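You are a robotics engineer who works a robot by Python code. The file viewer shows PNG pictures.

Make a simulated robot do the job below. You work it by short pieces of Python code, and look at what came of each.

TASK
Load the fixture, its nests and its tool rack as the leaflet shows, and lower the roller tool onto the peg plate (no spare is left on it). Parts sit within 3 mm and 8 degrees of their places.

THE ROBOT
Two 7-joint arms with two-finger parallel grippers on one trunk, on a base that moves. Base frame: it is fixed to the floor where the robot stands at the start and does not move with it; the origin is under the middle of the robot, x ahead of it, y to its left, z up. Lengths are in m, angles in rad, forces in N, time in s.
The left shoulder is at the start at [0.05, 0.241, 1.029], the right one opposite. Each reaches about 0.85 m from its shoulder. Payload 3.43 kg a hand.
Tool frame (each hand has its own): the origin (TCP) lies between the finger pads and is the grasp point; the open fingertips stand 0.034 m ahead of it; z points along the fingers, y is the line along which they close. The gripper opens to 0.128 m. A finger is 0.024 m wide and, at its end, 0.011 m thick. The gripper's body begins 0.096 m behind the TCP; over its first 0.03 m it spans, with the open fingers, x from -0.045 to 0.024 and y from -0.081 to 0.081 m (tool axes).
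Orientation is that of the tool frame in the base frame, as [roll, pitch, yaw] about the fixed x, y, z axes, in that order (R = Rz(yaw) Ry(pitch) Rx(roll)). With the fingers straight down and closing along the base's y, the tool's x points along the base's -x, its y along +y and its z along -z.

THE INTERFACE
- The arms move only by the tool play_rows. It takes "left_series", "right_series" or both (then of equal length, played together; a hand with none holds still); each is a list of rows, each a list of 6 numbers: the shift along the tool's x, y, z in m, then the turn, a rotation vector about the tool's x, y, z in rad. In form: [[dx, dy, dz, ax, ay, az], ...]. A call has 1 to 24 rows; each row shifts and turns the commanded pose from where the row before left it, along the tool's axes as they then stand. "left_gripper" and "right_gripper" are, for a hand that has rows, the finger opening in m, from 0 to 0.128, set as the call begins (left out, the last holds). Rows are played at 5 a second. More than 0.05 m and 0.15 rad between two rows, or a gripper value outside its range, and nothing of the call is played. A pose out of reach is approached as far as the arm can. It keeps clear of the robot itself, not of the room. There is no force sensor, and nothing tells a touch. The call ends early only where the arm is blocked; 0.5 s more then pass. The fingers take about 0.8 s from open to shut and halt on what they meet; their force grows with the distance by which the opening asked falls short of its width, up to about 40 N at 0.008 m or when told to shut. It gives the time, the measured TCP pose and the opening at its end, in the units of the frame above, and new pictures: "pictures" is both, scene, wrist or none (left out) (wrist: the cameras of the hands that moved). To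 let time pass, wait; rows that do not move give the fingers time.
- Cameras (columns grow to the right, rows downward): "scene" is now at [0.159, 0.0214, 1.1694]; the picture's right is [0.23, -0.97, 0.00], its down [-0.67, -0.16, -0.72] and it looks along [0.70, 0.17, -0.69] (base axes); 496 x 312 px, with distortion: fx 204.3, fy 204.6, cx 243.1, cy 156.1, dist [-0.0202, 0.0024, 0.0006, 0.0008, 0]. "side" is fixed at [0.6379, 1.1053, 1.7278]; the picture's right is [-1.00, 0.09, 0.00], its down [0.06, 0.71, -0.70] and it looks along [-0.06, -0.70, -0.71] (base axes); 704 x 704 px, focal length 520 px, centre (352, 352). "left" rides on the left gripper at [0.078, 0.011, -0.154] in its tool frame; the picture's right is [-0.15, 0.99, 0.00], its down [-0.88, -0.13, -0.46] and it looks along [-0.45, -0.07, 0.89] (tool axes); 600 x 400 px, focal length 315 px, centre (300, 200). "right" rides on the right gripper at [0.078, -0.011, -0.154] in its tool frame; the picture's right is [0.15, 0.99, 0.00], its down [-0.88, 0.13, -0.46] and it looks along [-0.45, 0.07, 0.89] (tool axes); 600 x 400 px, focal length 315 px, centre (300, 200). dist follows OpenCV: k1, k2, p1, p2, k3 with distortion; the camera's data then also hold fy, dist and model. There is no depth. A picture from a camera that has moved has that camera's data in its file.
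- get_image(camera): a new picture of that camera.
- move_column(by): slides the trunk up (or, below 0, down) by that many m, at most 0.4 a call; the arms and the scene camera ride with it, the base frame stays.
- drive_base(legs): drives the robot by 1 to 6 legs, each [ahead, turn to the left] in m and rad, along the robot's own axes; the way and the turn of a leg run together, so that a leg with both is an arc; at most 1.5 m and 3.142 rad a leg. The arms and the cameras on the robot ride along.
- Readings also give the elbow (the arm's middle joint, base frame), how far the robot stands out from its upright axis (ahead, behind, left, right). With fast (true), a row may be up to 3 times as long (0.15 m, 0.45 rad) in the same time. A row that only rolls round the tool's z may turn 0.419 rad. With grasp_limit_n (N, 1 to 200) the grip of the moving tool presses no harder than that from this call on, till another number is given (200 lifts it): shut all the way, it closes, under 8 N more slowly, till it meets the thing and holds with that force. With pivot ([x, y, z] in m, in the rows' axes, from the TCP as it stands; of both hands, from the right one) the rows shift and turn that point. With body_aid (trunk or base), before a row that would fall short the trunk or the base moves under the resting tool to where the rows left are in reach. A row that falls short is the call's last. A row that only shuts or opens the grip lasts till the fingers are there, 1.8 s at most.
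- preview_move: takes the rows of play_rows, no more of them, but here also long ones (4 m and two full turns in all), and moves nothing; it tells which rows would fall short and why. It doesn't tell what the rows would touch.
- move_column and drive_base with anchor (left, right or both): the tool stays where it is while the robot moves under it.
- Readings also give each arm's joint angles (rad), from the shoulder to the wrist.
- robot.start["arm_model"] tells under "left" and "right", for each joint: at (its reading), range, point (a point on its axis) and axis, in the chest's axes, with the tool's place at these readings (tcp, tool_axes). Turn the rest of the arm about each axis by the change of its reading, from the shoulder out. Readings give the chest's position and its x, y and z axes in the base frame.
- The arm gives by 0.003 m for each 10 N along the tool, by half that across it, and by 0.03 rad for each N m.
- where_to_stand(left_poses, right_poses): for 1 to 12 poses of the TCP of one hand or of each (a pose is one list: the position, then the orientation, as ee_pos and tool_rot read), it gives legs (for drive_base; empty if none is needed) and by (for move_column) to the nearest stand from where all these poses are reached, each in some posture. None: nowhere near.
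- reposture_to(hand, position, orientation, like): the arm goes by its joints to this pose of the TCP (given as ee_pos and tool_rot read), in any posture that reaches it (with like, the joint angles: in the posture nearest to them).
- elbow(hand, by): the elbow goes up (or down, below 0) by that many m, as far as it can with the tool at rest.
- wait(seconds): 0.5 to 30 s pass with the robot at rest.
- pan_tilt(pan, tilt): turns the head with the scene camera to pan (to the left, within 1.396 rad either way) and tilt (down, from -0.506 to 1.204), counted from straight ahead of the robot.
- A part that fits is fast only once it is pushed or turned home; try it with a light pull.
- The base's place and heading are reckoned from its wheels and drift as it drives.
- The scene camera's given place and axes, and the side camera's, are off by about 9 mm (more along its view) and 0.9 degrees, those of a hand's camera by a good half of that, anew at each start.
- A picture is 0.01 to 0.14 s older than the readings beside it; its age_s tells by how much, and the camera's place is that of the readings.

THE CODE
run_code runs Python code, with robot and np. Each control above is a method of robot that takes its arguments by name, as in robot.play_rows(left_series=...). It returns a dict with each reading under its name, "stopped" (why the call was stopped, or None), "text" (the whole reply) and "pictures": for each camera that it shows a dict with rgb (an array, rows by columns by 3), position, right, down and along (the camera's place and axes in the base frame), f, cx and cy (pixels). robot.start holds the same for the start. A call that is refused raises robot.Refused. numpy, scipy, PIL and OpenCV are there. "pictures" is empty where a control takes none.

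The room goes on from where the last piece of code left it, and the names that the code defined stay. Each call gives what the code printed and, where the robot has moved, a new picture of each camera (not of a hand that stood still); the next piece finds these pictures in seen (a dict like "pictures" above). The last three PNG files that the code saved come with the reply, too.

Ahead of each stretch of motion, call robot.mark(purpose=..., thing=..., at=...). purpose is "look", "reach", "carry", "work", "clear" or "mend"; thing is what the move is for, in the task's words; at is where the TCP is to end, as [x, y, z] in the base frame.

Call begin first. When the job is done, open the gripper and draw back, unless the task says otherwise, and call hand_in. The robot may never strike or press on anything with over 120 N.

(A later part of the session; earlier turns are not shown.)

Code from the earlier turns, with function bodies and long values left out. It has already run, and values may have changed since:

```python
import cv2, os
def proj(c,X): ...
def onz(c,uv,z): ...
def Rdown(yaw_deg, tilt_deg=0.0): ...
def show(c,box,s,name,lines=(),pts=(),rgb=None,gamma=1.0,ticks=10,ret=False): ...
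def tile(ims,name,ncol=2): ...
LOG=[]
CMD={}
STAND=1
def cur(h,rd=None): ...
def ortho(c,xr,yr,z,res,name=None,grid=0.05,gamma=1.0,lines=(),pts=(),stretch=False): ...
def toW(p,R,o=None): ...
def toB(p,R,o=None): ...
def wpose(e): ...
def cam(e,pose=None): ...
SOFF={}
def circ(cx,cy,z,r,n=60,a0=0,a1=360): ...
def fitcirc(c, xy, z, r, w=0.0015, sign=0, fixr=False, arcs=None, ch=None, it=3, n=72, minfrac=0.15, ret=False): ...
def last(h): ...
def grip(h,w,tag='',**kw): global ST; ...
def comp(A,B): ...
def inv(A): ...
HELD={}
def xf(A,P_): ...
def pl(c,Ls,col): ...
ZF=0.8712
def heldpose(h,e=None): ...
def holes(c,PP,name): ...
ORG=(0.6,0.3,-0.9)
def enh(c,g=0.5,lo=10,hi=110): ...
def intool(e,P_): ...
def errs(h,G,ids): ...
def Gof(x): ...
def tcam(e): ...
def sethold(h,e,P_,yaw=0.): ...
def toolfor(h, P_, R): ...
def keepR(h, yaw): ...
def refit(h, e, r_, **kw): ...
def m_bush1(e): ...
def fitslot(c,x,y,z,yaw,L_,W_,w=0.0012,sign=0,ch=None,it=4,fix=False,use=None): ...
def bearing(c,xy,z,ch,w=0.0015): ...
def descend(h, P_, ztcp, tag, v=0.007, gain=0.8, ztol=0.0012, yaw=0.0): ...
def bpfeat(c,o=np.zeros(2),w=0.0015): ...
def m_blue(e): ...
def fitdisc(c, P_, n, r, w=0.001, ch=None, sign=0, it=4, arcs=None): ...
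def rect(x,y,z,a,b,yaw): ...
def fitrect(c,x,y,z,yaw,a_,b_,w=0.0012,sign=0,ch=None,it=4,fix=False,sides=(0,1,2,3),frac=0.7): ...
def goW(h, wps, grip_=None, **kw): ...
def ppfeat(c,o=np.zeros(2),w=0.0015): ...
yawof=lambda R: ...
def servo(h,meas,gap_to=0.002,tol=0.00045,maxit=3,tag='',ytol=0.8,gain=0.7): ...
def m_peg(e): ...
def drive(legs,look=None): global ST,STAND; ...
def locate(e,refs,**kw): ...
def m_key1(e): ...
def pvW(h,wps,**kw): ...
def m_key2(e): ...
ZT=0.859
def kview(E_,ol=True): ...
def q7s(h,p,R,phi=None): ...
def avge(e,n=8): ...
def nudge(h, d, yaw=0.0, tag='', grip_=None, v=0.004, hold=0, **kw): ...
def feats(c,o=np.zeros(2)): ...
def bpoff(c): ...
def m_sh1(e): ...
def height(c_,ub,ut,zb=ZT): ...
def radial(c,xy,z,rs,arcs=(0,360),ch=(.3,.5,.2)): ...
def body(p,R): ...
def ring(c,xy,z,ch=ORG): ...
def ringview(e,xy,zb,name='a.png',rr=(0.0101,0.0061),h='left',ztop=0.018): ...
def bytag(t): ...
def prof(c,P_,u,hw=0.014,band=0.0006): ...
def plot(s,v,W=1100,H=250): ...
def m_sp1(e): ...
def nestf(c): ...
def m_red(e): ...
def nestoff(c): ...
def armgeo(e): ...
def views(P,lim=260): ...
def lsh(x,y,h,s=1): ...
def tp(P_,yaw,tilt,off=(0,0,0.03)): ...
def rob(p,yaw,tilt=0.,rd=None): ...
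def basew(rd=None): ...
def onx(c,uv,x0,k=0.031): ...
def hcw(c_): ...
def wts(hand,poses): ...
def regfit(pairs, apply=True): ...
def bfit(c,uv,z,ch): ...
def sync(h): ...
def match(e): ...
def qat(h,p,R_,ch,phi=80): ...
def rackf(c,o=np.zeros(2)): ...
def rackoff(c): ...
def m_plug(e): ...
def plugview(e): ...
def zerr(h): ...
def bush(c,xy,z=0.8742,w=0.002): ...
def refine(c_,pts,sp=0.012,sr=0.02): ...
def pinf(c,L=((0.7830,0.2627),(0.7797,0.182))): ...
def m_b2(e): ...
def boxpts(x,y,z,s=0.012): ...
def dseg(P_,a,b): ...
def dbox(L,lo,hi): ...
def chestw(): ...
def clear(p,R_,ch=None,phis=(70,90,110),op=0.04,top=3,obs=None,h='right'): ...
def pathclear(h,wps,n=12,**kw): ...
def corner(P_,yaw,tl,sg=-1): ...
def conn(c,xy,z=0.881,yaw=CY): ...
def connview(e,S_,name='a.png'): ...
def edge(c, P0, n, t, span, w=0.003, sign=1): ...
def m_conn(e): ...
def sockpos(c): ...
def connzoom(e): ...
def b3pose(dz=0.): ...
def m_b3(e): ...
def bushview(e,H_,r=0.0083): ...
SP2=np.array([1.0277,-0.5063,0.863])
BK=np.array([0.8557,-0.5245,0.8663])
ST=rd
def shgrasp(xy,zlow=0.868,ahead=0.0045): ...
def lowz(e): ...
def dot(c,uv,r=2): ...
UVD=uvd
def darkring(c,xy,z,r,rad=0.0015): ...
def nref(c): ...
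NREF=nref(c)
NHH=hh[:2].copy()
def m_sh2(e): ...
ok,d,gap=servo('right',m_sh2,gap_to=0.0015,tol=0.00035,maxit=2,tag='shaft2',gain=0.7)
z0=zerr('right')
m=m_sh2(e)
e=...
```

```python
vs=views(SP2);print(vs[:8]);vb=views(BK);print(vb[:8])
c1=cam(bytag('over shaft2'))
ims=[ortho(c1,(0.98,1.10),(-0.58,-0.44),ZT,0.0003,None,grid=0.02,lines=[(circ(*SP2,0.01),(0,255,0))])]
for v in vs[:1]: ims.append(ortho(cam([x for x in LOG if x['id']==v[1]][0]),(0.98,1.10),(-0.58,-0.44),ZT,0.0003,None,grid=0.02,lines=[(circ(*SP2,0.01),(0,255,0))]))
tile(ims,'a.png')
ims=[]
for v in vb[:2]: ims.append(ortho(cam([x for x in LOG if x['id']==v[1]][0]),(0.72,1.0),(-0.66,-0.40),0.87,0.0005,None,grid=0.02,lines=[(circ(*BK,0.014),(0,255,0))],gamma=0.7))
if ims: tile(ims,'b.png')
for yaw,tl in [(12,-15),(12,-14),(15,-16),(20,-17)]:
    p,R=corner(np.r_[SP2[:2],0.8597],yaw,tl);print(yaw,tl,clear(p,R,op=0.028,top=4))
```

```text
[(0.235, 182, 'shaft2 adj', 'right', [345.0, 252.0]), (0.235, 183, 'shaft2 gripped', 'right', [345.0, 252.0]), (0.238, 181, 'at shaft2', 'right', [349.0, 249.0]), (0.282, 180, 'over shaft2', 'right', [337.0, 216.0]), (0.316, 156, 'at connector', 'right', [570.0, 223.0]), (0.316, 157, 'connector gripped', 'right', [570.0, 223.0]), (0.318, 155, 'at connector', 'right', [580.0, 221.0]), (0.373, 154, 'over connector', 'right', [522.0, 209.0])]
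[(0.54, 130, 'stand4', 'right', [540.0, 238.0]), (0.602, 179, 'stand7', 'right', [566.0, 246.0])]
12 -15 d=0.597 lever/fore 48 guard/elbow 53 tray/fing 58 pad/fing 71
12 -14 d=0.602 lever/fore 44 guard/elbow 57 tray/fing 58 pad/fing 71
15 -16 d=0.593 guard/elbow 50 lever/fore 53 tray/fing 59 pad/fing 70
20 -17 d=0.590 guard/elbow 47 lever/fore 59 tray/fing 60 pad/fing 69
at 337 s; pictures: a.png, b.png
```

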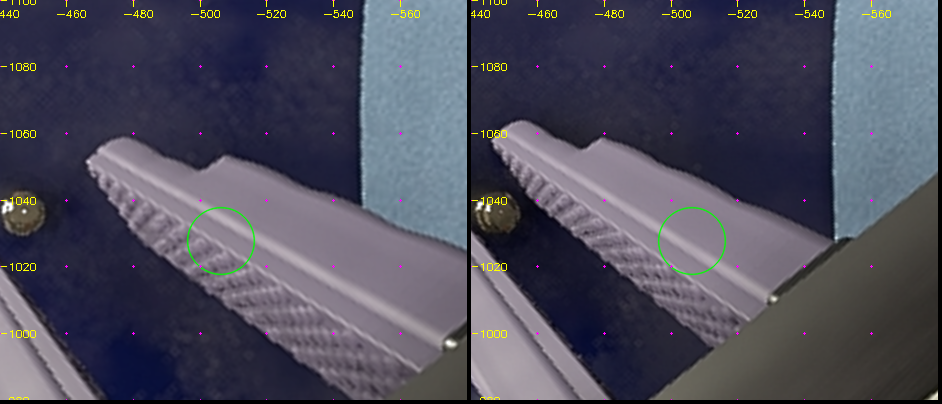

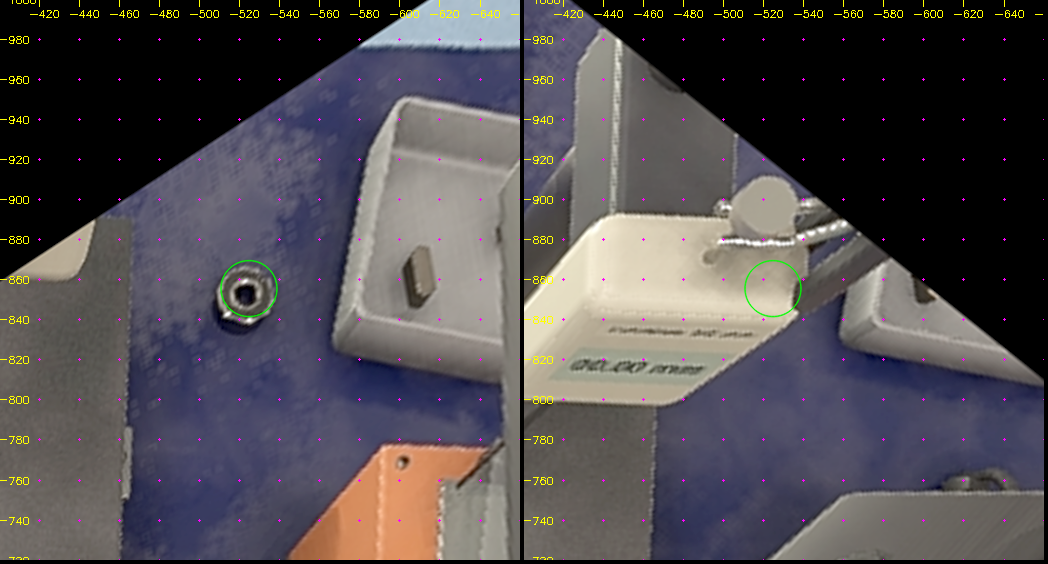

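```python
YP,TP=14,-15.5
azp=np.array([np.cos(np.radians(YP)),np.sin(np.radians(YP)),0])
def spgrasp(xy,zlow=0.8597,ahead=0.0045): return corner(np.r_[xy[:2],zlow]-azp*ahead,YP,TP)
pg,Rg=spgrasp(SP2);pv=pg+[-0.008,0,0.04]
p0,R0=toW(*CMD['right'],SOFF[STAND])
wps=[(p0+[0,0,0.05],R0,0.02),(np.array([0.77,-0.115,1.03]),R0,0.05),(np.array([0.98,-0.28,1.10]),Rdown(35,-24),0.08),(np.array([1.022,-0.47,1.05]),Rdown(22,-19),0.05),(pv,Rg)]
pathclear('right',wps,n=14,op=0.03,phis=(70,90,110));t=pvW('right',wps);print(t)
```

```text
[ 0.722 -0.086  0.922] d=0.519 lever/elbow 48 ghead/elbow 61 guard/elbow 78
   [ 0.722 -0.087  0.949] d=0.516 lever/elbow 49 ghead/elbow 67 guard/elbow 87
   [ 0.738 -0.096  0.983] d=0.514 lever/elbow 47 ghead/elbow 75 guard/elbow 95
   [ 0.788 -0.129  1.034] d=0.518 lever/elbow 44 ghead/elbow 95 guard/elbow 104
   [ 0.818 -0.152  1.046] d=0.521 lever/elbow 42 column/body 98 guard/elbow 102
   [ 0.878 -0.2    1.066] d=0.534 lever/elbow 50 column/body 56 guard/elbow 107
   [ 0.908 -0.223  1.076] d=0.544 column/body 58 lever/elbow 58 guard/elbow 114
   [ 0.963 -0.278  1.09 ] d=0.565 column/body 74 lever/elbow 75 garm/fing 127
   [ 0.983 -0.312  1.088] d=0.570 column/body 73 lever/elbow 82 garm/fing 124
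   [ 1.004 -0.387  1.072] d=0.569 column/body 56 lever/elbow 99 garm/fing 120
   [ 1.012 -0.424  1.062] d=0.570 column/body 60 lever/fore 104 guard/elbow 118
   [ 1.02  -0.482  1.012] d=0.573 column/body 74 garm/body 95 guard/elbow 95
   [ 1.019 -0.495  0.975] d=0.574 guard/elbow 78 column/body 80 garm/body 81
   [ 1.017 -0.507  0.937] d=0.578 tray/fing 57 guard/elbow 61 lever/fore 71
every row is in reach
at 337 s; pictures: scene, side
```

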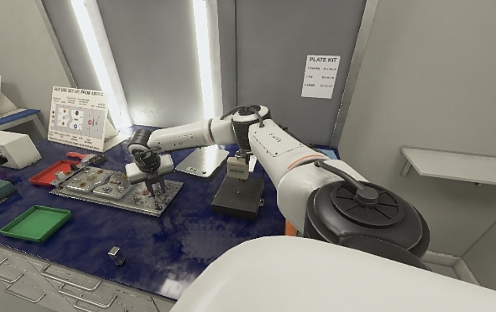

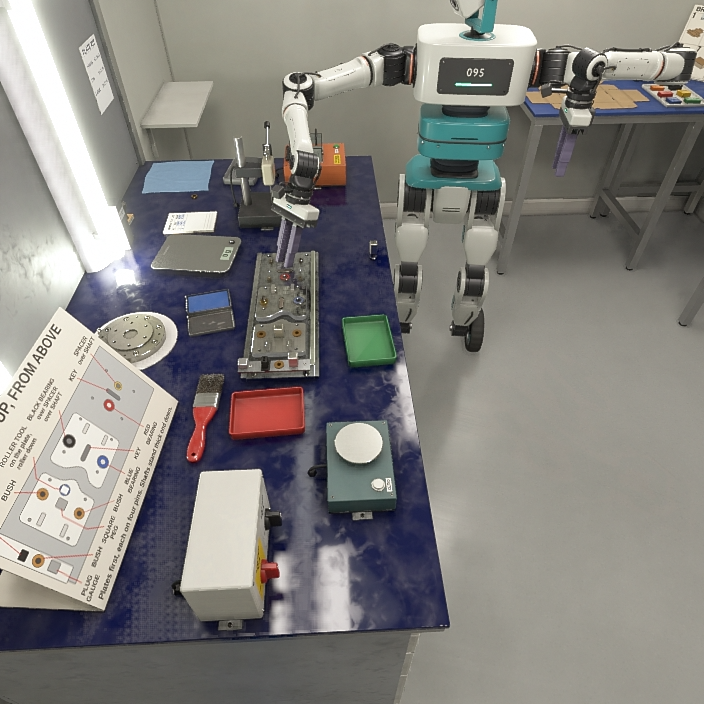

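```python
robot.mark(purpose='reach',thing='second spacer',at=list(map(float,toB(pg,Rg)[0])))
e=goW('right',wps,0.033,tag='over spacer2',v=0.036,hold=1)
c=avge(e,6);f=fitcirc(c,SP2[:2],0.863,0.010,w=0.002,ch=ORG,sign=-1);fi=fitcirc(c,f[:2],0.863,0.0061,w=0.001,ch=ORG,sign=1);print(f,fi)
u=proj(c,SP2)
L=[(proj(c,circ(*f[:2],0.863,r_)),(0,255,0)) for r_ in (0.01,0.0061)]
tile([show(enh(c,0.7,10,220),(u[0]-30,u[1]-25,u[0]+30,u[1]+35),9,None,ticks=5,lines=L_) for L_ in (L,[])],'a.png')
err=wpose(e)[0]-toW(*CMD['right'],SOFF[STAND])[0];print(err)
```

```text
right t=342.1 pos [ 1.021  -0.5167  0.9365] err mm [ 2.   0.8 -0.3] mrad [1.7 4.7 2.3] open 0.0325 q [ 1.68  1.68 -1.91  0.77 -1.47  1.14  0.25] el [ 0.69 -0.65  1.21] stop None
[ 1.0272 -0.5057  0.0102  0.0001] [ 1.0271 -0.5059  0.0057  0.0001]
[ 0.0017  0.0008 -0.0005]
at 342 s; pictures: scene, right, side, a.png
```

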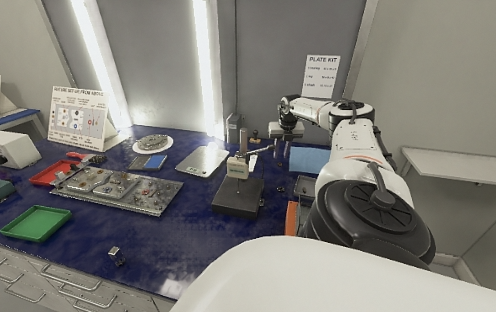

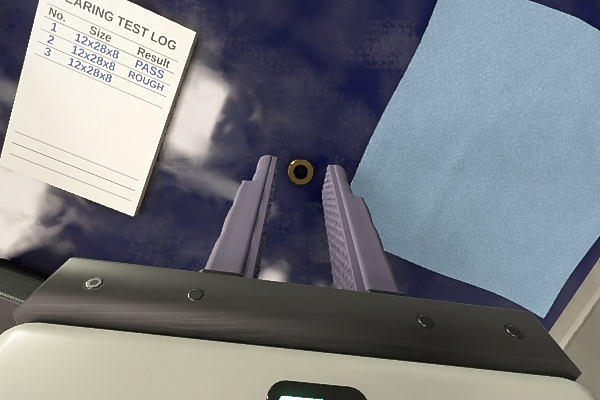

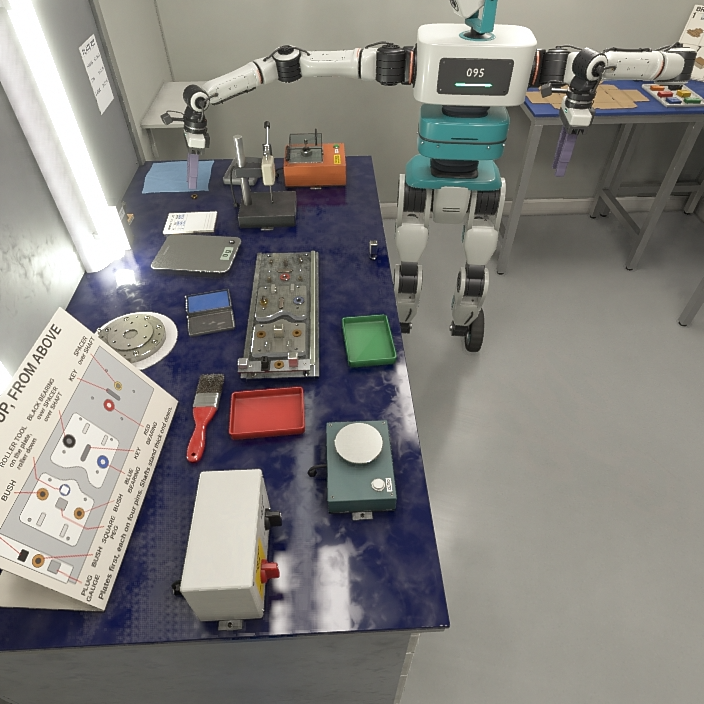

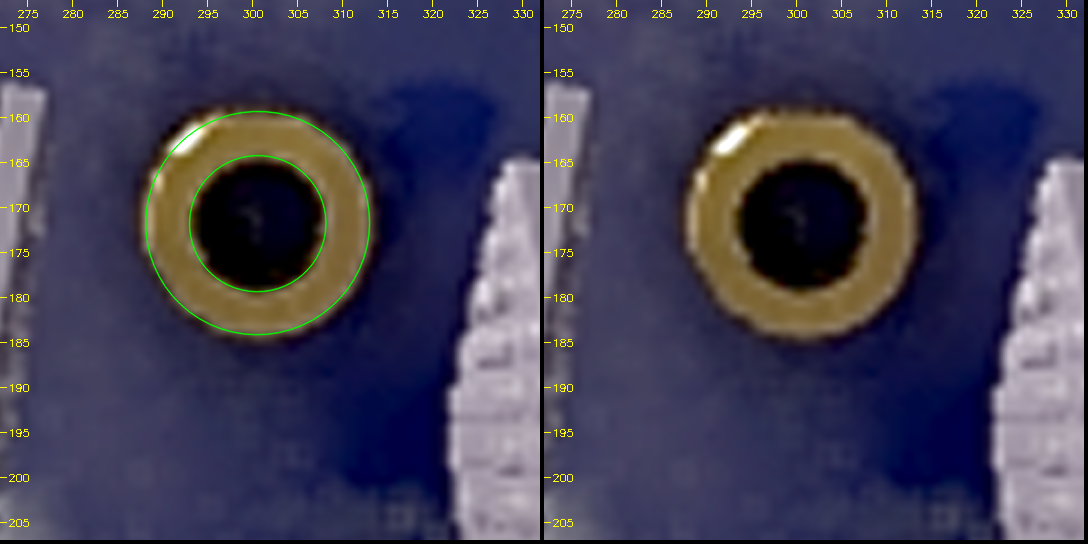

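```python
SP2n=f[:2].copy();pg,Rg=spgrasp(SP2n)
e=goW('right',[(pg+[0.0006,-0.0003,-0.0005],Rg)],0.029,tag='at spacer2',v=0.015,hold=1)
c=avge(e,6);f=fitcirc(c,SP2n,0.863,0.010,w=0.002,ch=ORG,sign=-1);it=intool(e,np.r_[f[:2],0.8615]);print(f,lowz(e),it)
```

```text
right t=343.4 pos [ 1.0259 -0.5161  0.8962] err mm [-0.8  0.2 -0.1] mrad [3.1 5.1 1.5] open 0.0286 q [ 1.56  1.58 -2.12  0.65 -1.16  0.99  0.16] el [ 0.69 -0.63  1.21] stop None
[ 1.0268 -0.5059  0.0101  0.0001] 0.858713627768019 [-0.0067  0.0004  0.0343]
at 343 s; pictures: scene, right, side
```

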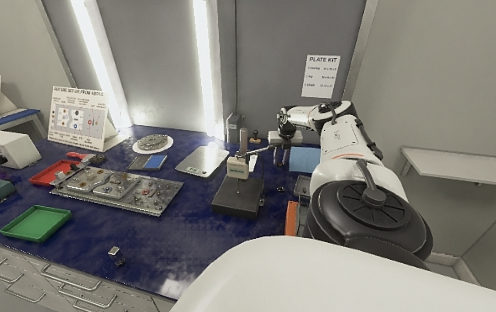

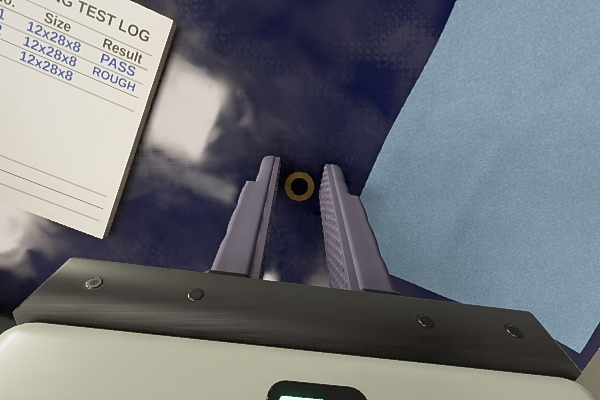

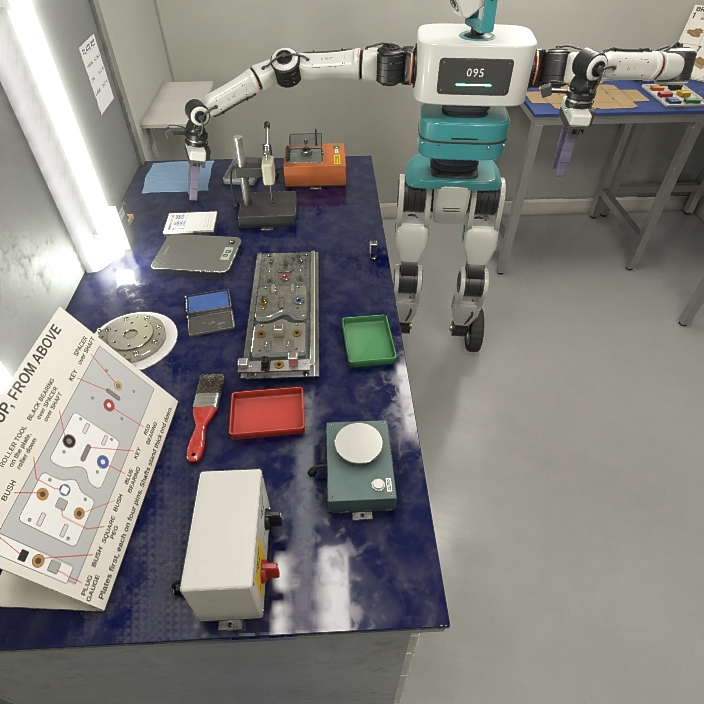

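```python
e=grip('right',0.0,'spacer2 gripped')
c=avge(e,6);f=fitcirc(c,f[:2],0.863,0.010,w=0.0015,ch=ORG,sign=-1,fixr=True);fi=fitcirc(c,f[:2],0.863,0.0058,w=0.001,ch=ORG,sign=1);print(f,fi,lowz(e),intool(e,np.r_[fi[:2],0.8615]))
u=proj(c,SP2)
L=[(proj(c,circ(*fi[:2],0.863,r_)),(0,255,0)) for r_ in (0.01,0.0061)]
tile([show(enh(c,0.7,10,220),(u[0]-30,u[1]-25,u[0]+30,u[1]+35),9,None,ticks=5,lines=L_) for L_ in (L,[])],'a.png')
```

```text
right t=344.7 pos [ 1.026  -0.5163  0.8962] err mm [-0.7 -0.4 -0.3] mrad [0.4 4.6 2.5] open 0.0184 q [ 1.56  1.58 -2.12  0.65 -1.16  0.99  0.16] el [ 0.69 -0.63  1.21] stop None
[ 1.0268 -0.5064  0.01    0.0002] [ 1.0268 -0.5063  0.0058  0.0001] 0.8586065217156524 [-0.0067  0.0002  0.0341]
at 345 s; pictures: scene, right, side, a.png
```

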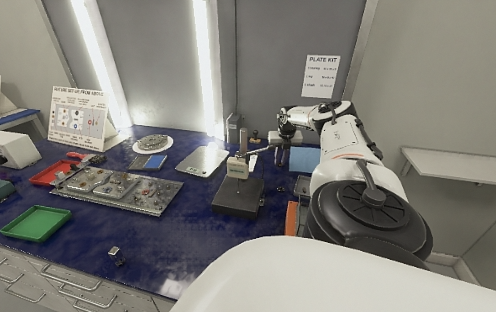

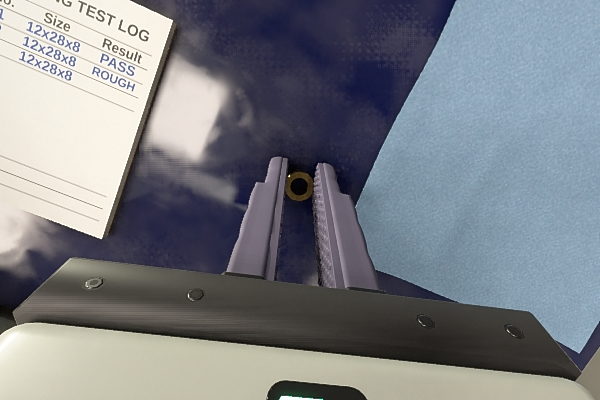

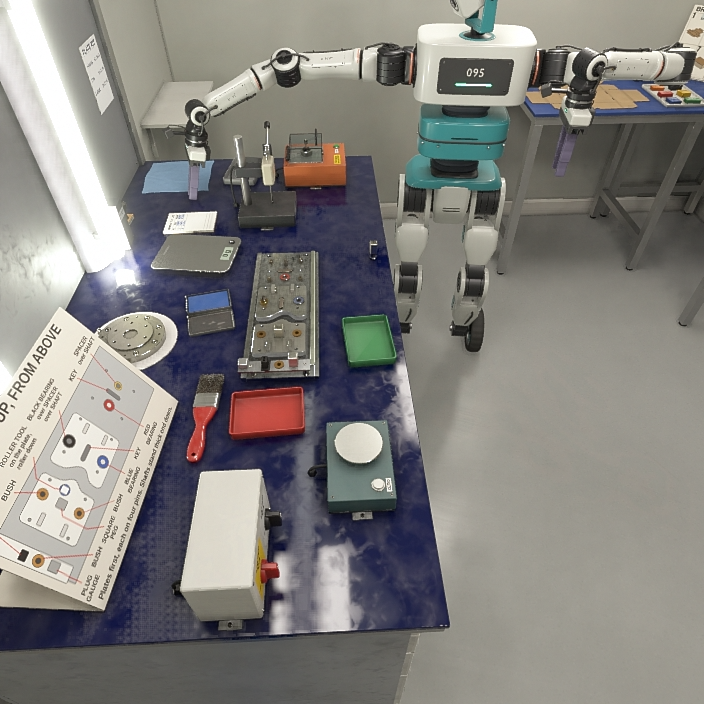

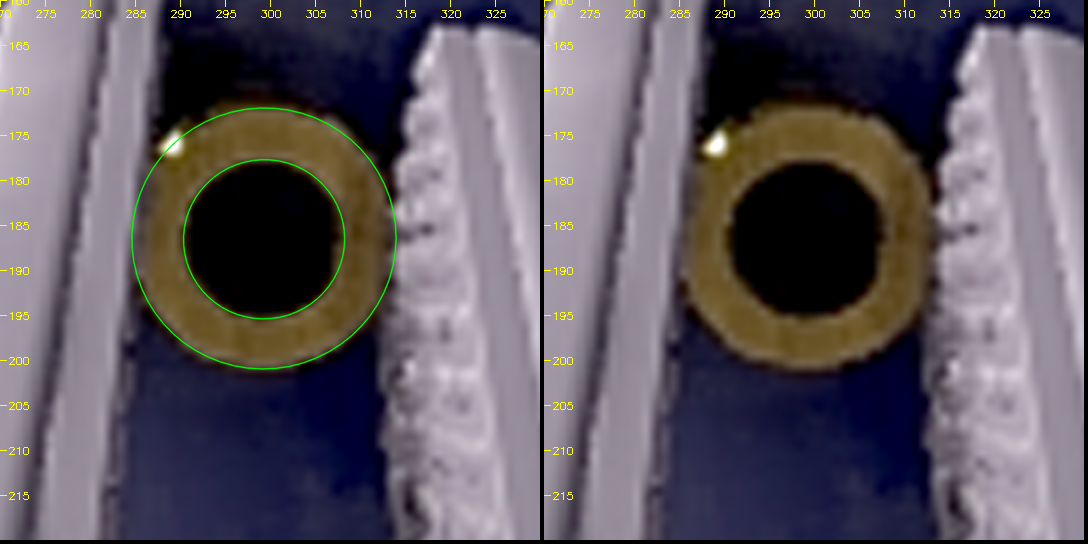

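```python
A=wpose(e);HELD['right']=comp(inv(A),(np.r_[fi[:2],0.863],np.eye(3)));print(HELD['right'][0])
Rn=keepR('right',38);pn,_=toolfor('right',np.r_[NHH,0.910],Rn);pn=pn-[-0.0006,0,0.003]
p0,R0=toW(*CMD['right'],SOFF[STAND])
wps=[(p0+[-0.003,0,0.05],R0,0.03),(np.array([1.015,-0.47,1.05]),keepR('right',20),0.05),(np.array([0.965,-0.28,1.08]),Rn,0.08),(np.array([0.76,-0.11,1.03]),Rn,0.05),(pn+[0,0,0.035],Rn,0.015),(pn,Rn)]
pathclear('right',wps,n=14,op=0.02,phis=(70,90,110));t=pvW('right',wps);print(t)
if 'every row' in t:
    robot.mark(purpose='carry',thing='second spacer over its shaft',at=list(map(float,toB(*toolfor('right',np.r_[NHH,ZF+0.008],Rn))[0])))
    e=goW('right',wps,None,tag='spacer2 over shaft',v=0.036,hold=1)
    c=avge(e,8);o=nref(c)-NREF;print(o*1000);xy=NHH+np.median(o,0)
    ringview(e,xy,ZF,h='right',ztop=0.0185);print(xy)
```

```text
[-0.0063  0.0002  0.0327]
   [ 1.025 -0.507  0.91 ] d=0.588 guard/elbow 53 tray/fing 57 lever/fore 59
   [ 1.023 -0.506  0.936] d=0.584 tray/fing 63 guard/elbow 64 lever/fore 69
   [ 1.02  -0.497  0.975] d=0.580 guard/elbow 81 lever/fore 82 column/body 83
   [ 1.012 -0.459  1.043] d=0.580 column/body 67 lever/fore 103 garm/body 113
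   [ 1.003 -0.424  1.057] d=0.580 column/body 58 lever/elbow 99 garm/fing 118
   [ 0.983 -0.348  1.069] d=0.585 column/body 61 lever/elbow 81 garm/fing 102
   [ 0.968 -0.311  1.073] d=0.586 column/body 68 lever/elbow 76 garm/fing 106
   [ 0.923 -0.247  1.069] d=0.575 lever/elbow 67 column/body 67 garm/fing 109
   [ 0.894 -0.221  1.063] d=0.564 column/body 58 lever/elbow 60 garm/fing 115
   [ 0.833 -0.171  1.048] d=0.546 lever/elbow 52 column/body 85 ghead/body 112
   [ 0.803 -0.146  1.041] d=0.541 lever/elbow 55 ghead/elbow 106 column/body 112
   [ 0.747 -0.101  1.01 ] d=0.538 lever/elbow 65 ghead/elbow 94 column/elbow 121
   [ 0.727 -0.087  0.979] d=0.538 lever/elbow 66 ghead/elbow 86 guard/elbow 118
   [ 0.724 -0.085  0.94 ] d=0.541 lever/elbow 61 ghead/elbow 76 guard/elbow 105
every row is in reach
right t=349.5 pos [ 0.7245 -0.0971  0.9428] err mm [-1.3 -1.9  2.6] mrad [3.3 3.  3.6] open 0.0184 q [ 1.48  0.96 -1.6   1.13 -1.78  1.29  0.95] el [ 0.66 -0.43  1.21] stop None
[[ 0.0881 -0.8143]
 [-0.0839 -0.5195]
 [-0.0141 -0.3733]]
held at [ 0.7238 -0.0853  0.9096] [ 0.22  0.08 24.06]
[ 0.7251 -0.0837]
at 350 s; pictures: scene, right, side, a.png
```

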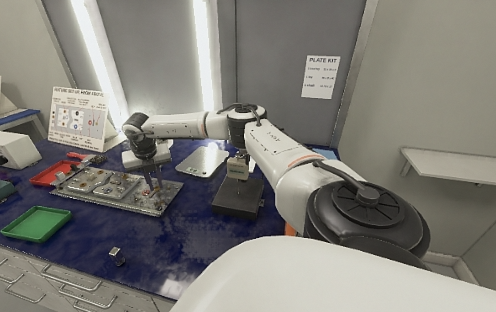

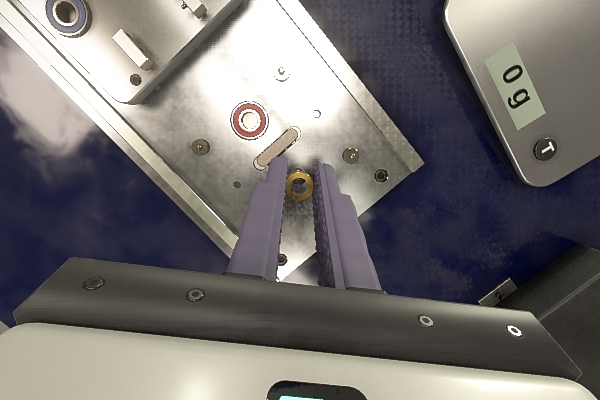

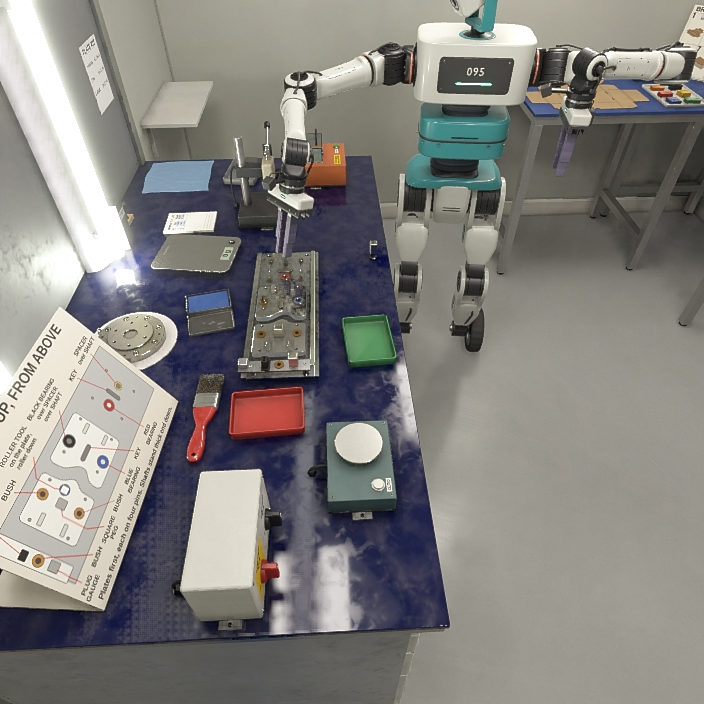

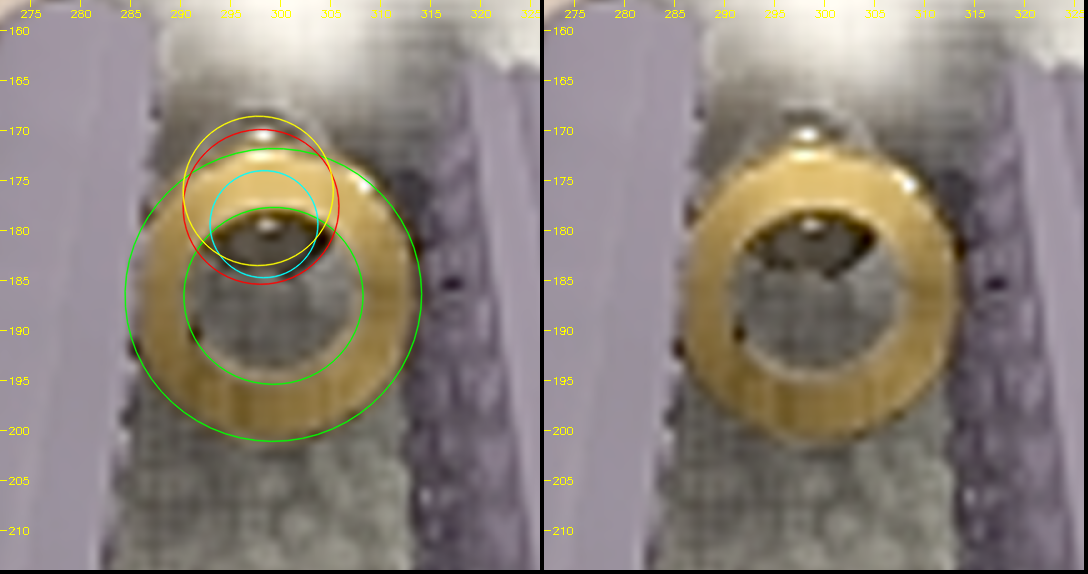

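```python
ZSH=ZF-0.0075+0.0175;ZTIP=ZF-0.0075+0.0265
def m_sp2(e,zref=None):
    c=avge(e,4);PP=comp(wpose(e),HELD['right']);o=nref(c)-NREF;print('    ref',np.round(o*1000,2).tolist())
    return NHH+np.median(o,0)+[0.0001,-0.0002]-PP[0][:2],PP[0][2]-0.004-ZSH
d,gap=m_sp2(e);print(d,gap)
e=nudge('right',[d[0],d[1],-(gap-0.012)],tag='spacer2 over tip',v=0.005,hold=1)
d,gap=m_sp2(e);print(d,gap)
if np.hypot(*d)<0.0013:
    e=nudge('right',[d[0]*0.7,d[1]*0.7,-(gap-0.0025)],tag='spacer2 on stub',v=0.003,hold=1)
    d,gap=m_sp2(e);print(d,gap,zerr('right'))
c=cam(e);xy=heldpose('right')[0][:2]+d;ringview(e,xy,ZF,h='right',ztop=0.0185)
```

```text
ref [[0.05, -0.81], [-0.13, -0.46], [-0.02, -0.38]]
[0.0014 0.0015] 0.024370423700816657
right t=350.8 pos [ 0.7264 -0.0939  0.9294] err mm [-0.3 -0.7  1.1] mrad [1.5 2.5 3.4] open 0.0184 q [ 1.46  0.94 -1.61  1.09 -1.78  1.26  0.94] el [ 0.65 -0.43  1.2 ] stop None
    ref [[0.97, -0.33], [2.74, -0.24], [0.5, 0.28]]
[-0.0003 -0.0015] 0.01012882375790436
held at [ 0.7265 -0.0821  0.8953] [ 0.15  0.04 24.08]
held at [ 0.7265 -0.0821  0.8953] [ 0.15  0.04 24.08]
at 351 s; pictures: scene, right, side, a.png
```

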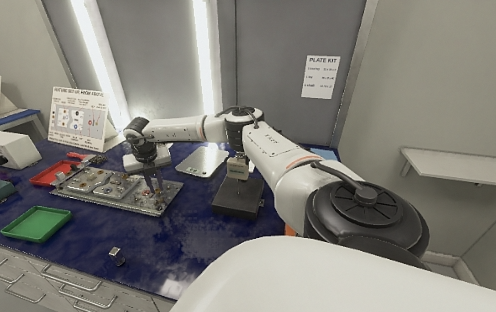

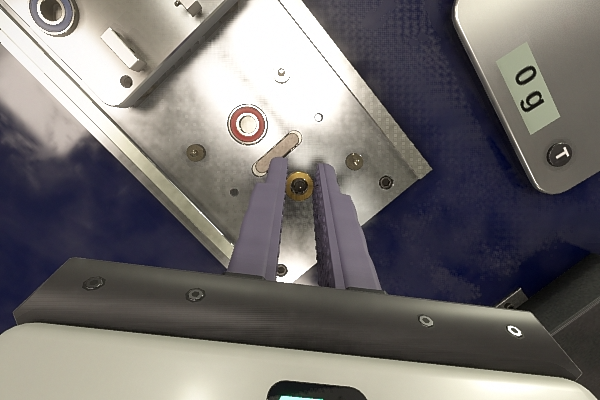

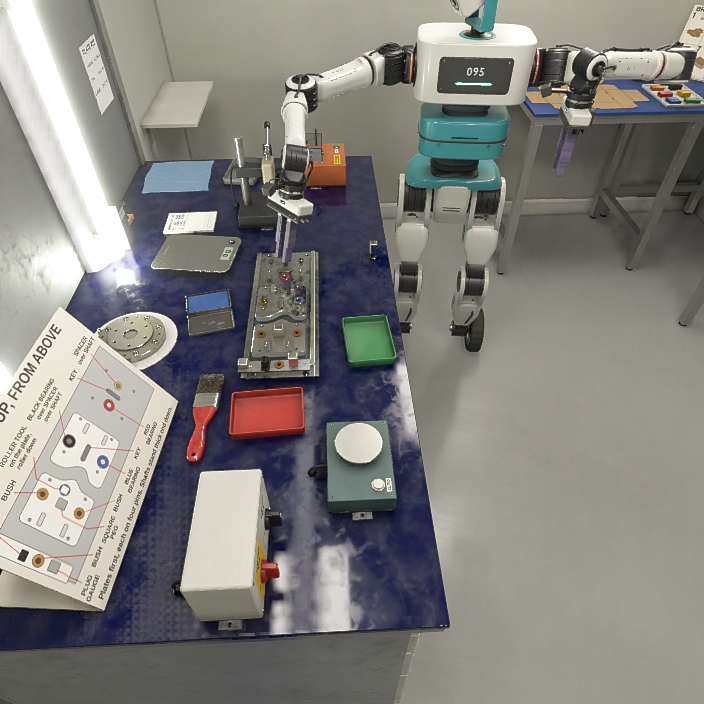

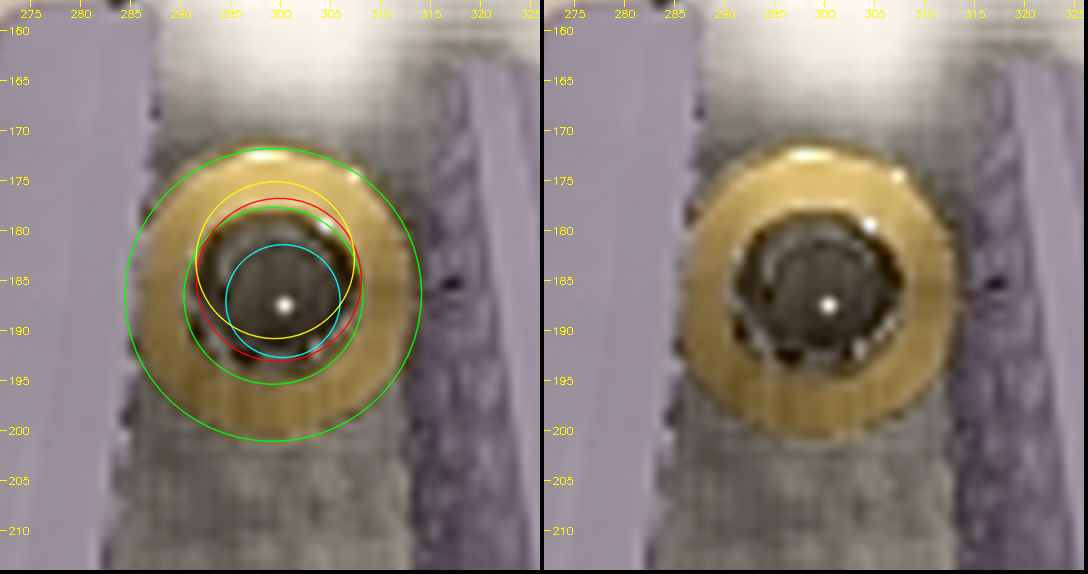

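```python
def dotnear(c,uv,r=4):
    g=np.asarray(c['rgb'],float).mean(2);i,j=int(uv[1]),int(uv[0]);P_=g[i-r:i+r+1,j-r:j+r+1]
    m=np.hypot(*np.meshgrid(np.arange(-r,r+1),np.arange(-r,r+1)))<=r-0.5
    k=np.unravel_index(np.argmax(np.where(m,P_,0)),P_.shape);return dot(c,(j-r+k[1]+.5,i-r+k[0]+.5))
def m_sp2(e):
    c=avge(e,4);PP=comp(wpose(e),HELD['right']);o=nref(c)-NREF;xy=NHH+(o[0]+o[2])/2+[0.0001,-0.0002]
    uv=dotnear(c,proj(c,np.r_[xy,ZTIP]),3);T_=onz(c,uv,ZTIP)[:2];print('    by refs',np.round((xy-PP[0][:2])*1000,2),'by dot',np.round((T_-PP[0][:2])*1000,2))
    return (T_+xy)/2-PP[0][:2],PP[0][2]-0.004-ZSH
d,gap=m_sp2(e)
pc,Rc=toW(*CMD['right'],SOFF[STAND])
e=goW('right',[(pc+[d[0]*0.75,d[1]*0.75,-0.0005],Rc,0.0005),(pc+[d[0]*0.75,d[1]*0.75,-(gap-0.0025)],Rc)],None,tag='spacer2 on stub',v=0.0025,hold=1,check=False)
d,gap=m_sp2(e);print(d,gap,zerr('right'))
c=cam(e);xy=heldpose('right')[0][:2]+d;ringview(e,xy,ZF,h='right',ztop=0.019)
```

```text
by refs [-0.52 -1.3 ] by dot [-0.32 -1.72]
right t=352.3 pos [ 0.726  -0.0953  0.9223] err mm [-0.6 -0.5  1.6] mrad [2.6 2.8 3.5] open 0.0184 q [ 1.44  0.94 -1.61  1.09 -1.79  1.25  0.94] el [ 0.65 -0.43  1.2 ] stop None
    by refs [-0.33  0.08] by dot [-0.05 -0.11]
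[-0.0002 -0.    ] 0.002958351337658316 0.0020932826537282123
held at [ 0.7258 -0.0839  0.8882] [ 0.2   0.06 24.07]
held at [ 0.7258 -0.0839  0.8882] [ 0.2   0.06 24.07]
at 352 s; pictures: scene, right, side, a.png
```

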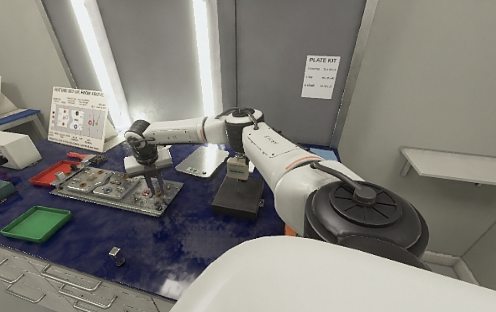

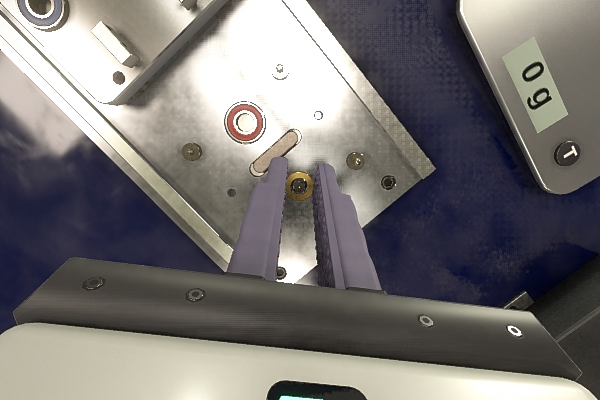

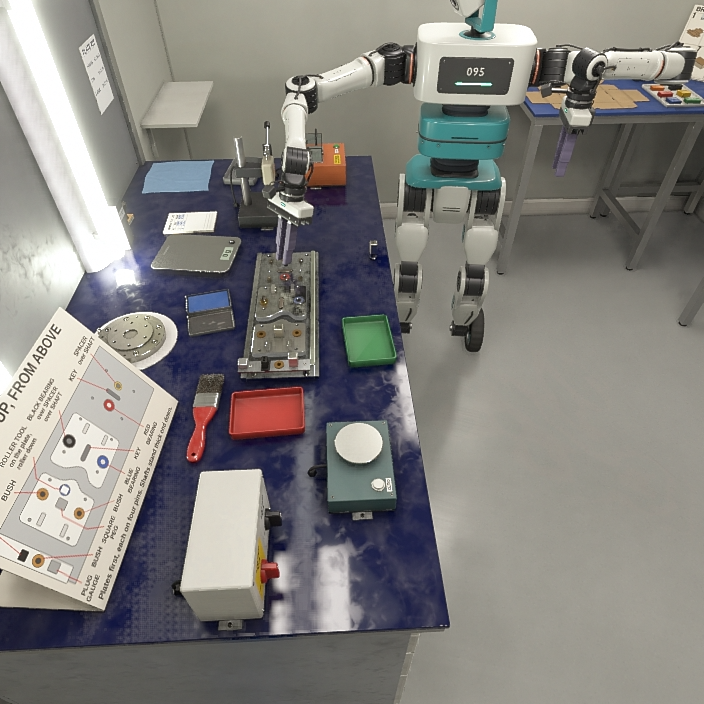

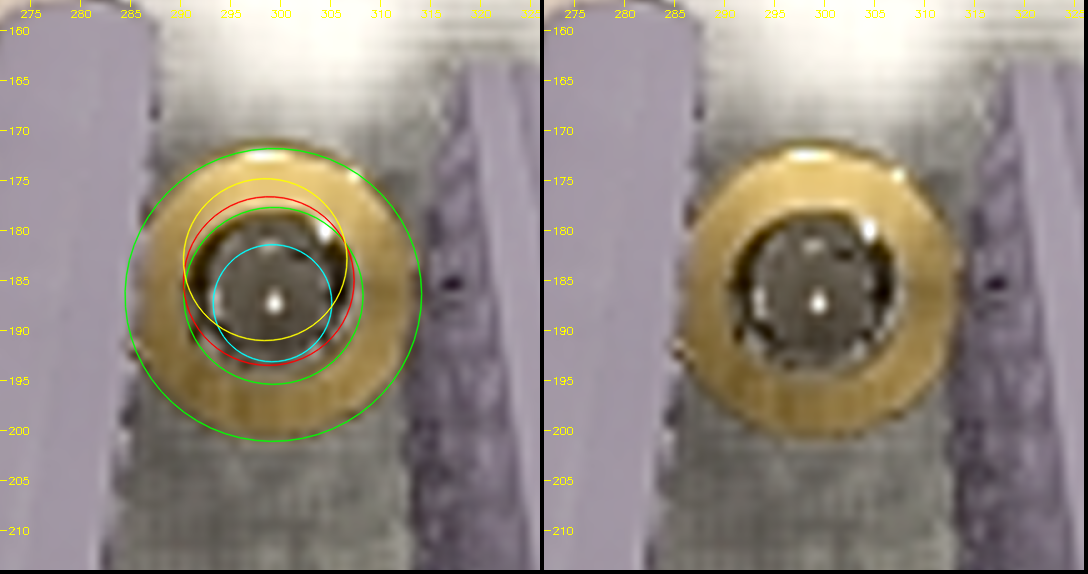

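```python
z0=zerr('right')
e=nudge('right',[-0.0001,0,-0.0058],tag='spacer2 down',v=0.0015,hold=1)
d,gap=m_sp2(e);print(d,gap,zerr('right')-z0,lowz(e)-ZF)
c=cam(e);xy=heldpose('right')[0][:2]+d;ringview(e,xy,ZF,h='right',ztop=0.019)
```

```text
right t=353.8 pos [ 0.7251 -0.0947  0.9207] err mm [-1.4  0.1  6.2] mrad [ 8.2 -2.1  1.7] open 0.0184 q [ 1.44  0.94 -1.61  1.09 -1.79  1.24  0.95] el [ 0.65 -0.43  1.2 ] stop None
    by refs [ 0.22 -0.4 ] by dot [ 1.17 -0.27]
[ 0.0007 -0.0003] 0.0016409619665302966 0.0041999999999999815 0.0112184765251222
held at [ 0.7248 -0.083   0.8868] [ 0.39 -0.29 23.99]
held at [ 0.7248 -0.083   0.8868] [ 0.39 -0.29 23.99]
at 354 s; pictures: scene, side, a.png
```

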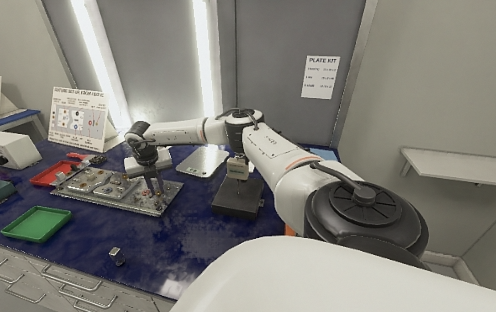

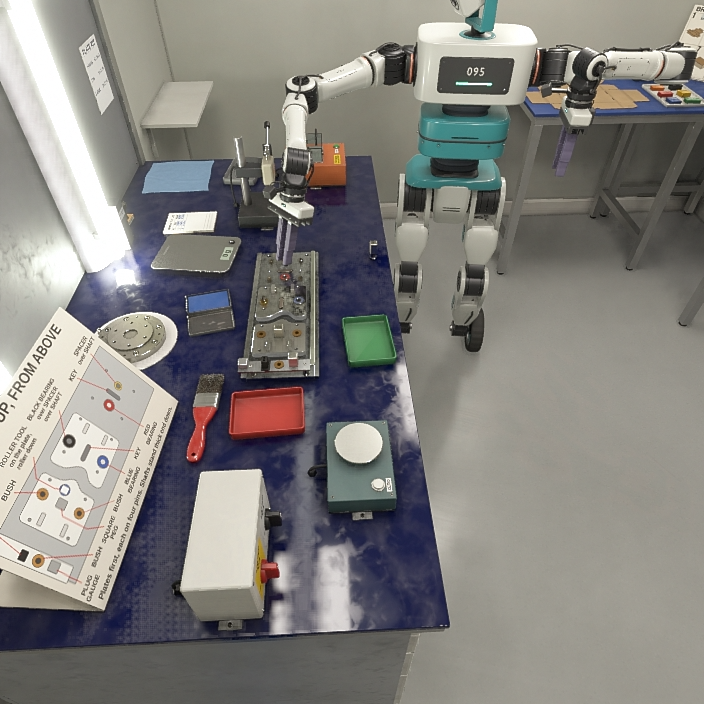

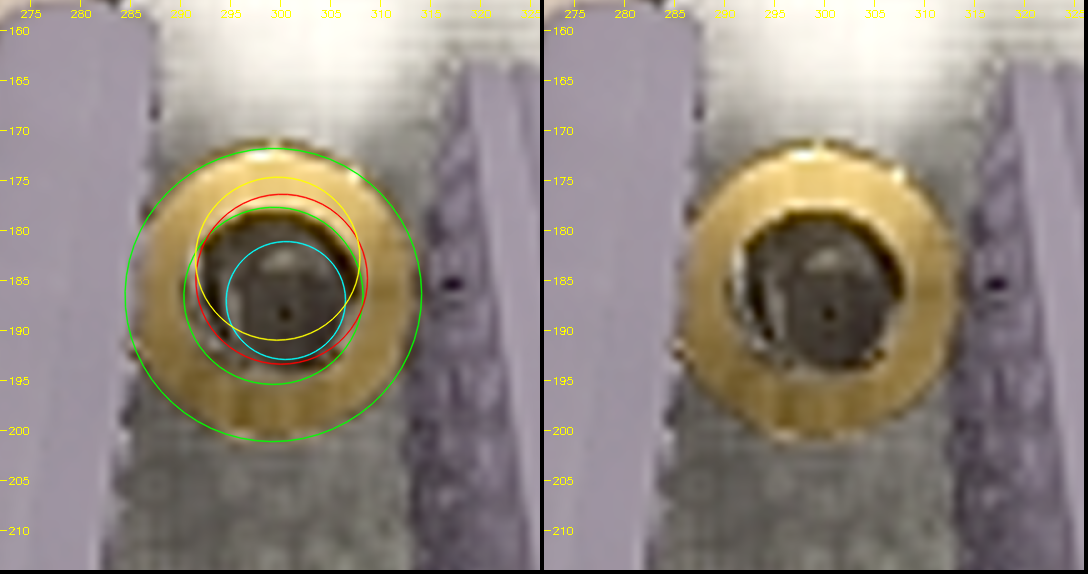

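```python
e=last('right');print(e['id'],e['tag'],ST['time'],zerr('right'),ST['right_opening'])
c=avge(e,10);PP=heldpose('right');o=nref(c)-NREF;xy=NHH+(o[0]+o[2])/2+[0.0001,-0.0002];print(o*1000,xy,(xy-PP[0][:2])*1000)
print('tip by dark dot',(onz(c,(300.5,188.4),0.8915)[:2]-PP[0][:2])*1000)
fo=fitcirc(c,PP[0][:2],PP[0][2],0.010,w=0.001,ch=ORG,sign=-1,arcs=[(38-50,38+50),(218-50,218+50)],fixr=True);print('ring shift',(fo[:2]-PP[0][:2])*1000)
ims=[]
for t in ('spacer2 on stub','spacer2 down'):
    c_=cam(bytag(t));ims.append(show(enh(c_,0.6,5,200),(280,167,320,207),13,None,ticks=5))
tile(ims,'a.png')
```

```text
197 spacer2 down 353.8 0.006293282653728194 0.0184
held at [ 0.7248 -0.083   0.8868] [ 0.39 -0.29 23.99]
[[-0.091  -0.3148]
 [-0.5216  0.2296]
 [-0.1795  0.2363]] [ 0.7251 -0.0834] [ 0.2346 -0.4078]
tip by dark dot [ 0.1542 -0.7607]
ring shift [0.018  0.0664]
at 354 s; pictures: a.png
```

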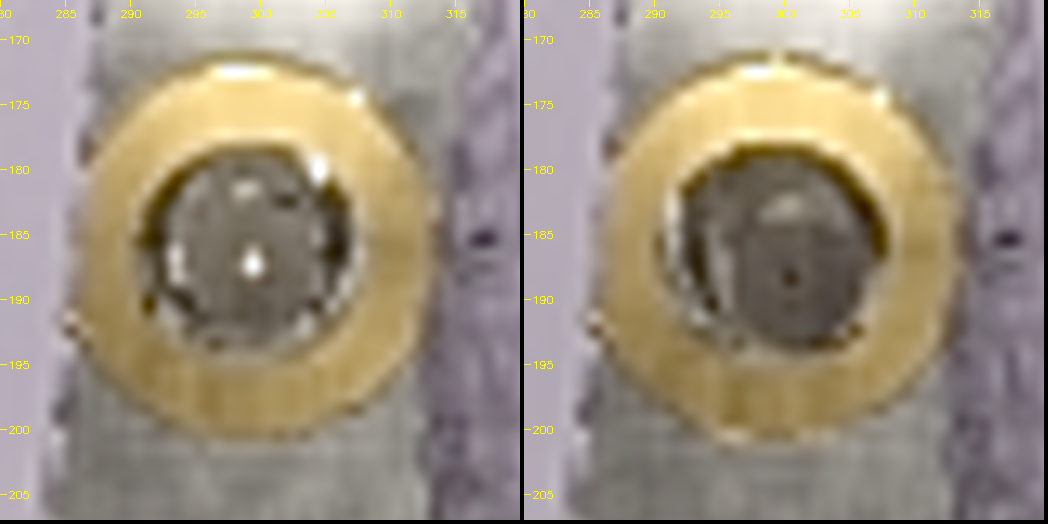

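```python
robot.mark(purpose='mend',thing='second spacer caught on the shaft shoulder',at=list(map(float,toB(*toolfor('right',np.r_[NHH,ZF+0.008],Rn))[0])))
ZSH=0.8826;ZTIP=0.8915
def dot2(c,uv,r=3):
    g=np.asarray(c['rgb'],float).mean(2);g=np.abs(g-cv2.medianBlur(g.astype(np.uint8),7));cc=dict(c,rgb=np.dstack([g]*3));return dotnear(cc,uv,r)
def m_sp2(e):
    c=avge(e,6);PP=comp(wpose(e),HELD['right']);o=nref(c)-NREF;xy=NHH+(o[0]+o[2])/2+[0.0001,-0.0002]
    uv=dot2(c,proj(c,np.r_[xy,ZTIP]),3);T_=onz(c,uv,ZTIP)[:2];print('    by refs',np.round((xy-PP[0][:2])*1000,2),'by dot',np.round((T_-PP[0][:2])*1000,2),uv.round(1))
    return (T_*2+xy)/3-PP[0][:2],PP[0][2]-0.004-ZSH
e=nudge('right',[0.0,-0.0003,0.0036],tag='spacer2 eased',v=0.003,hold=1)
d,gap=m_sp2(e);print(d,gap,zerr('right'))
tile([show(enh(cam(e),0.6,5,200),(280,167,320,207),13,None,ticks=5)],'a.png',1)
```

```text
right t=354.7 pos [ 0.7253 -0.0945  0.9209] err mm [-1.2  0.4  3. ] mrad [4.7 2.  2.7] open 0.0184 q [ 1.44  0.94 -1.61  1.09 -1.79  1.24  0.94] el [ 0.65 -0.43  1.2 ] stop None
    by refs [ 0.17 -0.57] by dot [ 0.16 -0.78] [300.5 188.3]
[ 0.0002 -0.0007] 0.0007766804148352513 0.0028932826537282352
at 355 s; pictures: scene, side, a.png
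```

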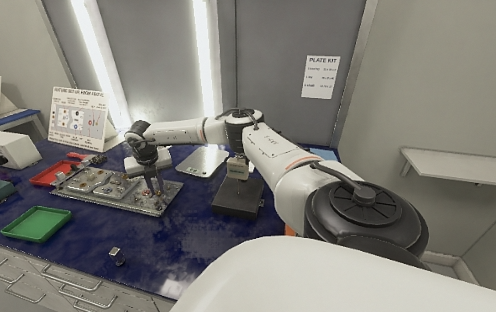

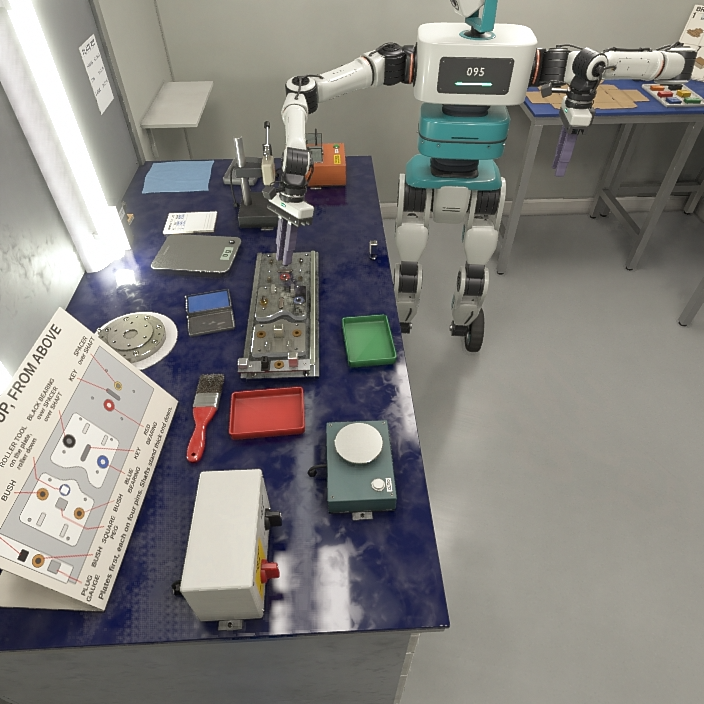

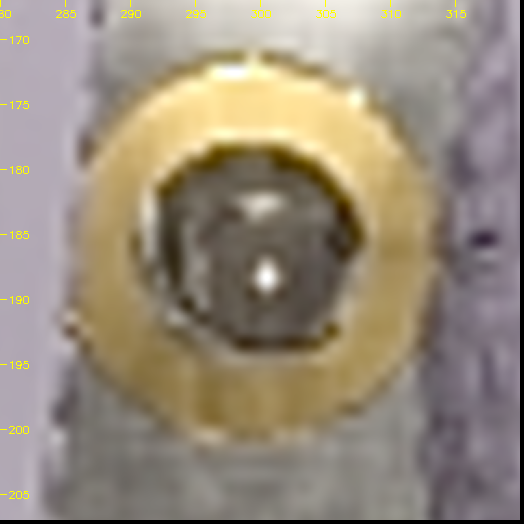

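```python
e=nudge('right',[0.0001,-0.0008,0.0006],tag='spacer2 slide',v=0.001,hold=1)
d,gap=m_sp2(e);print(d,gap,zerr('right'))
tile([show(enh(cam(e),0.6,5,200),(280,167,320,207),13,None,ticks=5)],'a.png',1)
```

```text
right t=355.6 pos [ 0.7253 -0.0952  0.9208] err mm [-0.7  0.1  2.3] mrad [4.1 2.3 2.1] open 0.0184 q [ 1.44  0.94 -1.61  1.09 -1.79  1.24  0.94] el [ 0.65 -0.43  1.2 ] stop None
    by refs [0.12 0.21] by dot [ 0.52 -1.35] [301.5 188.5]
[ 0.0004 -0.0008] 0.0010336035168395652 0.0021932826537280903
at 356 s; pictures: scene, side, a.png
```

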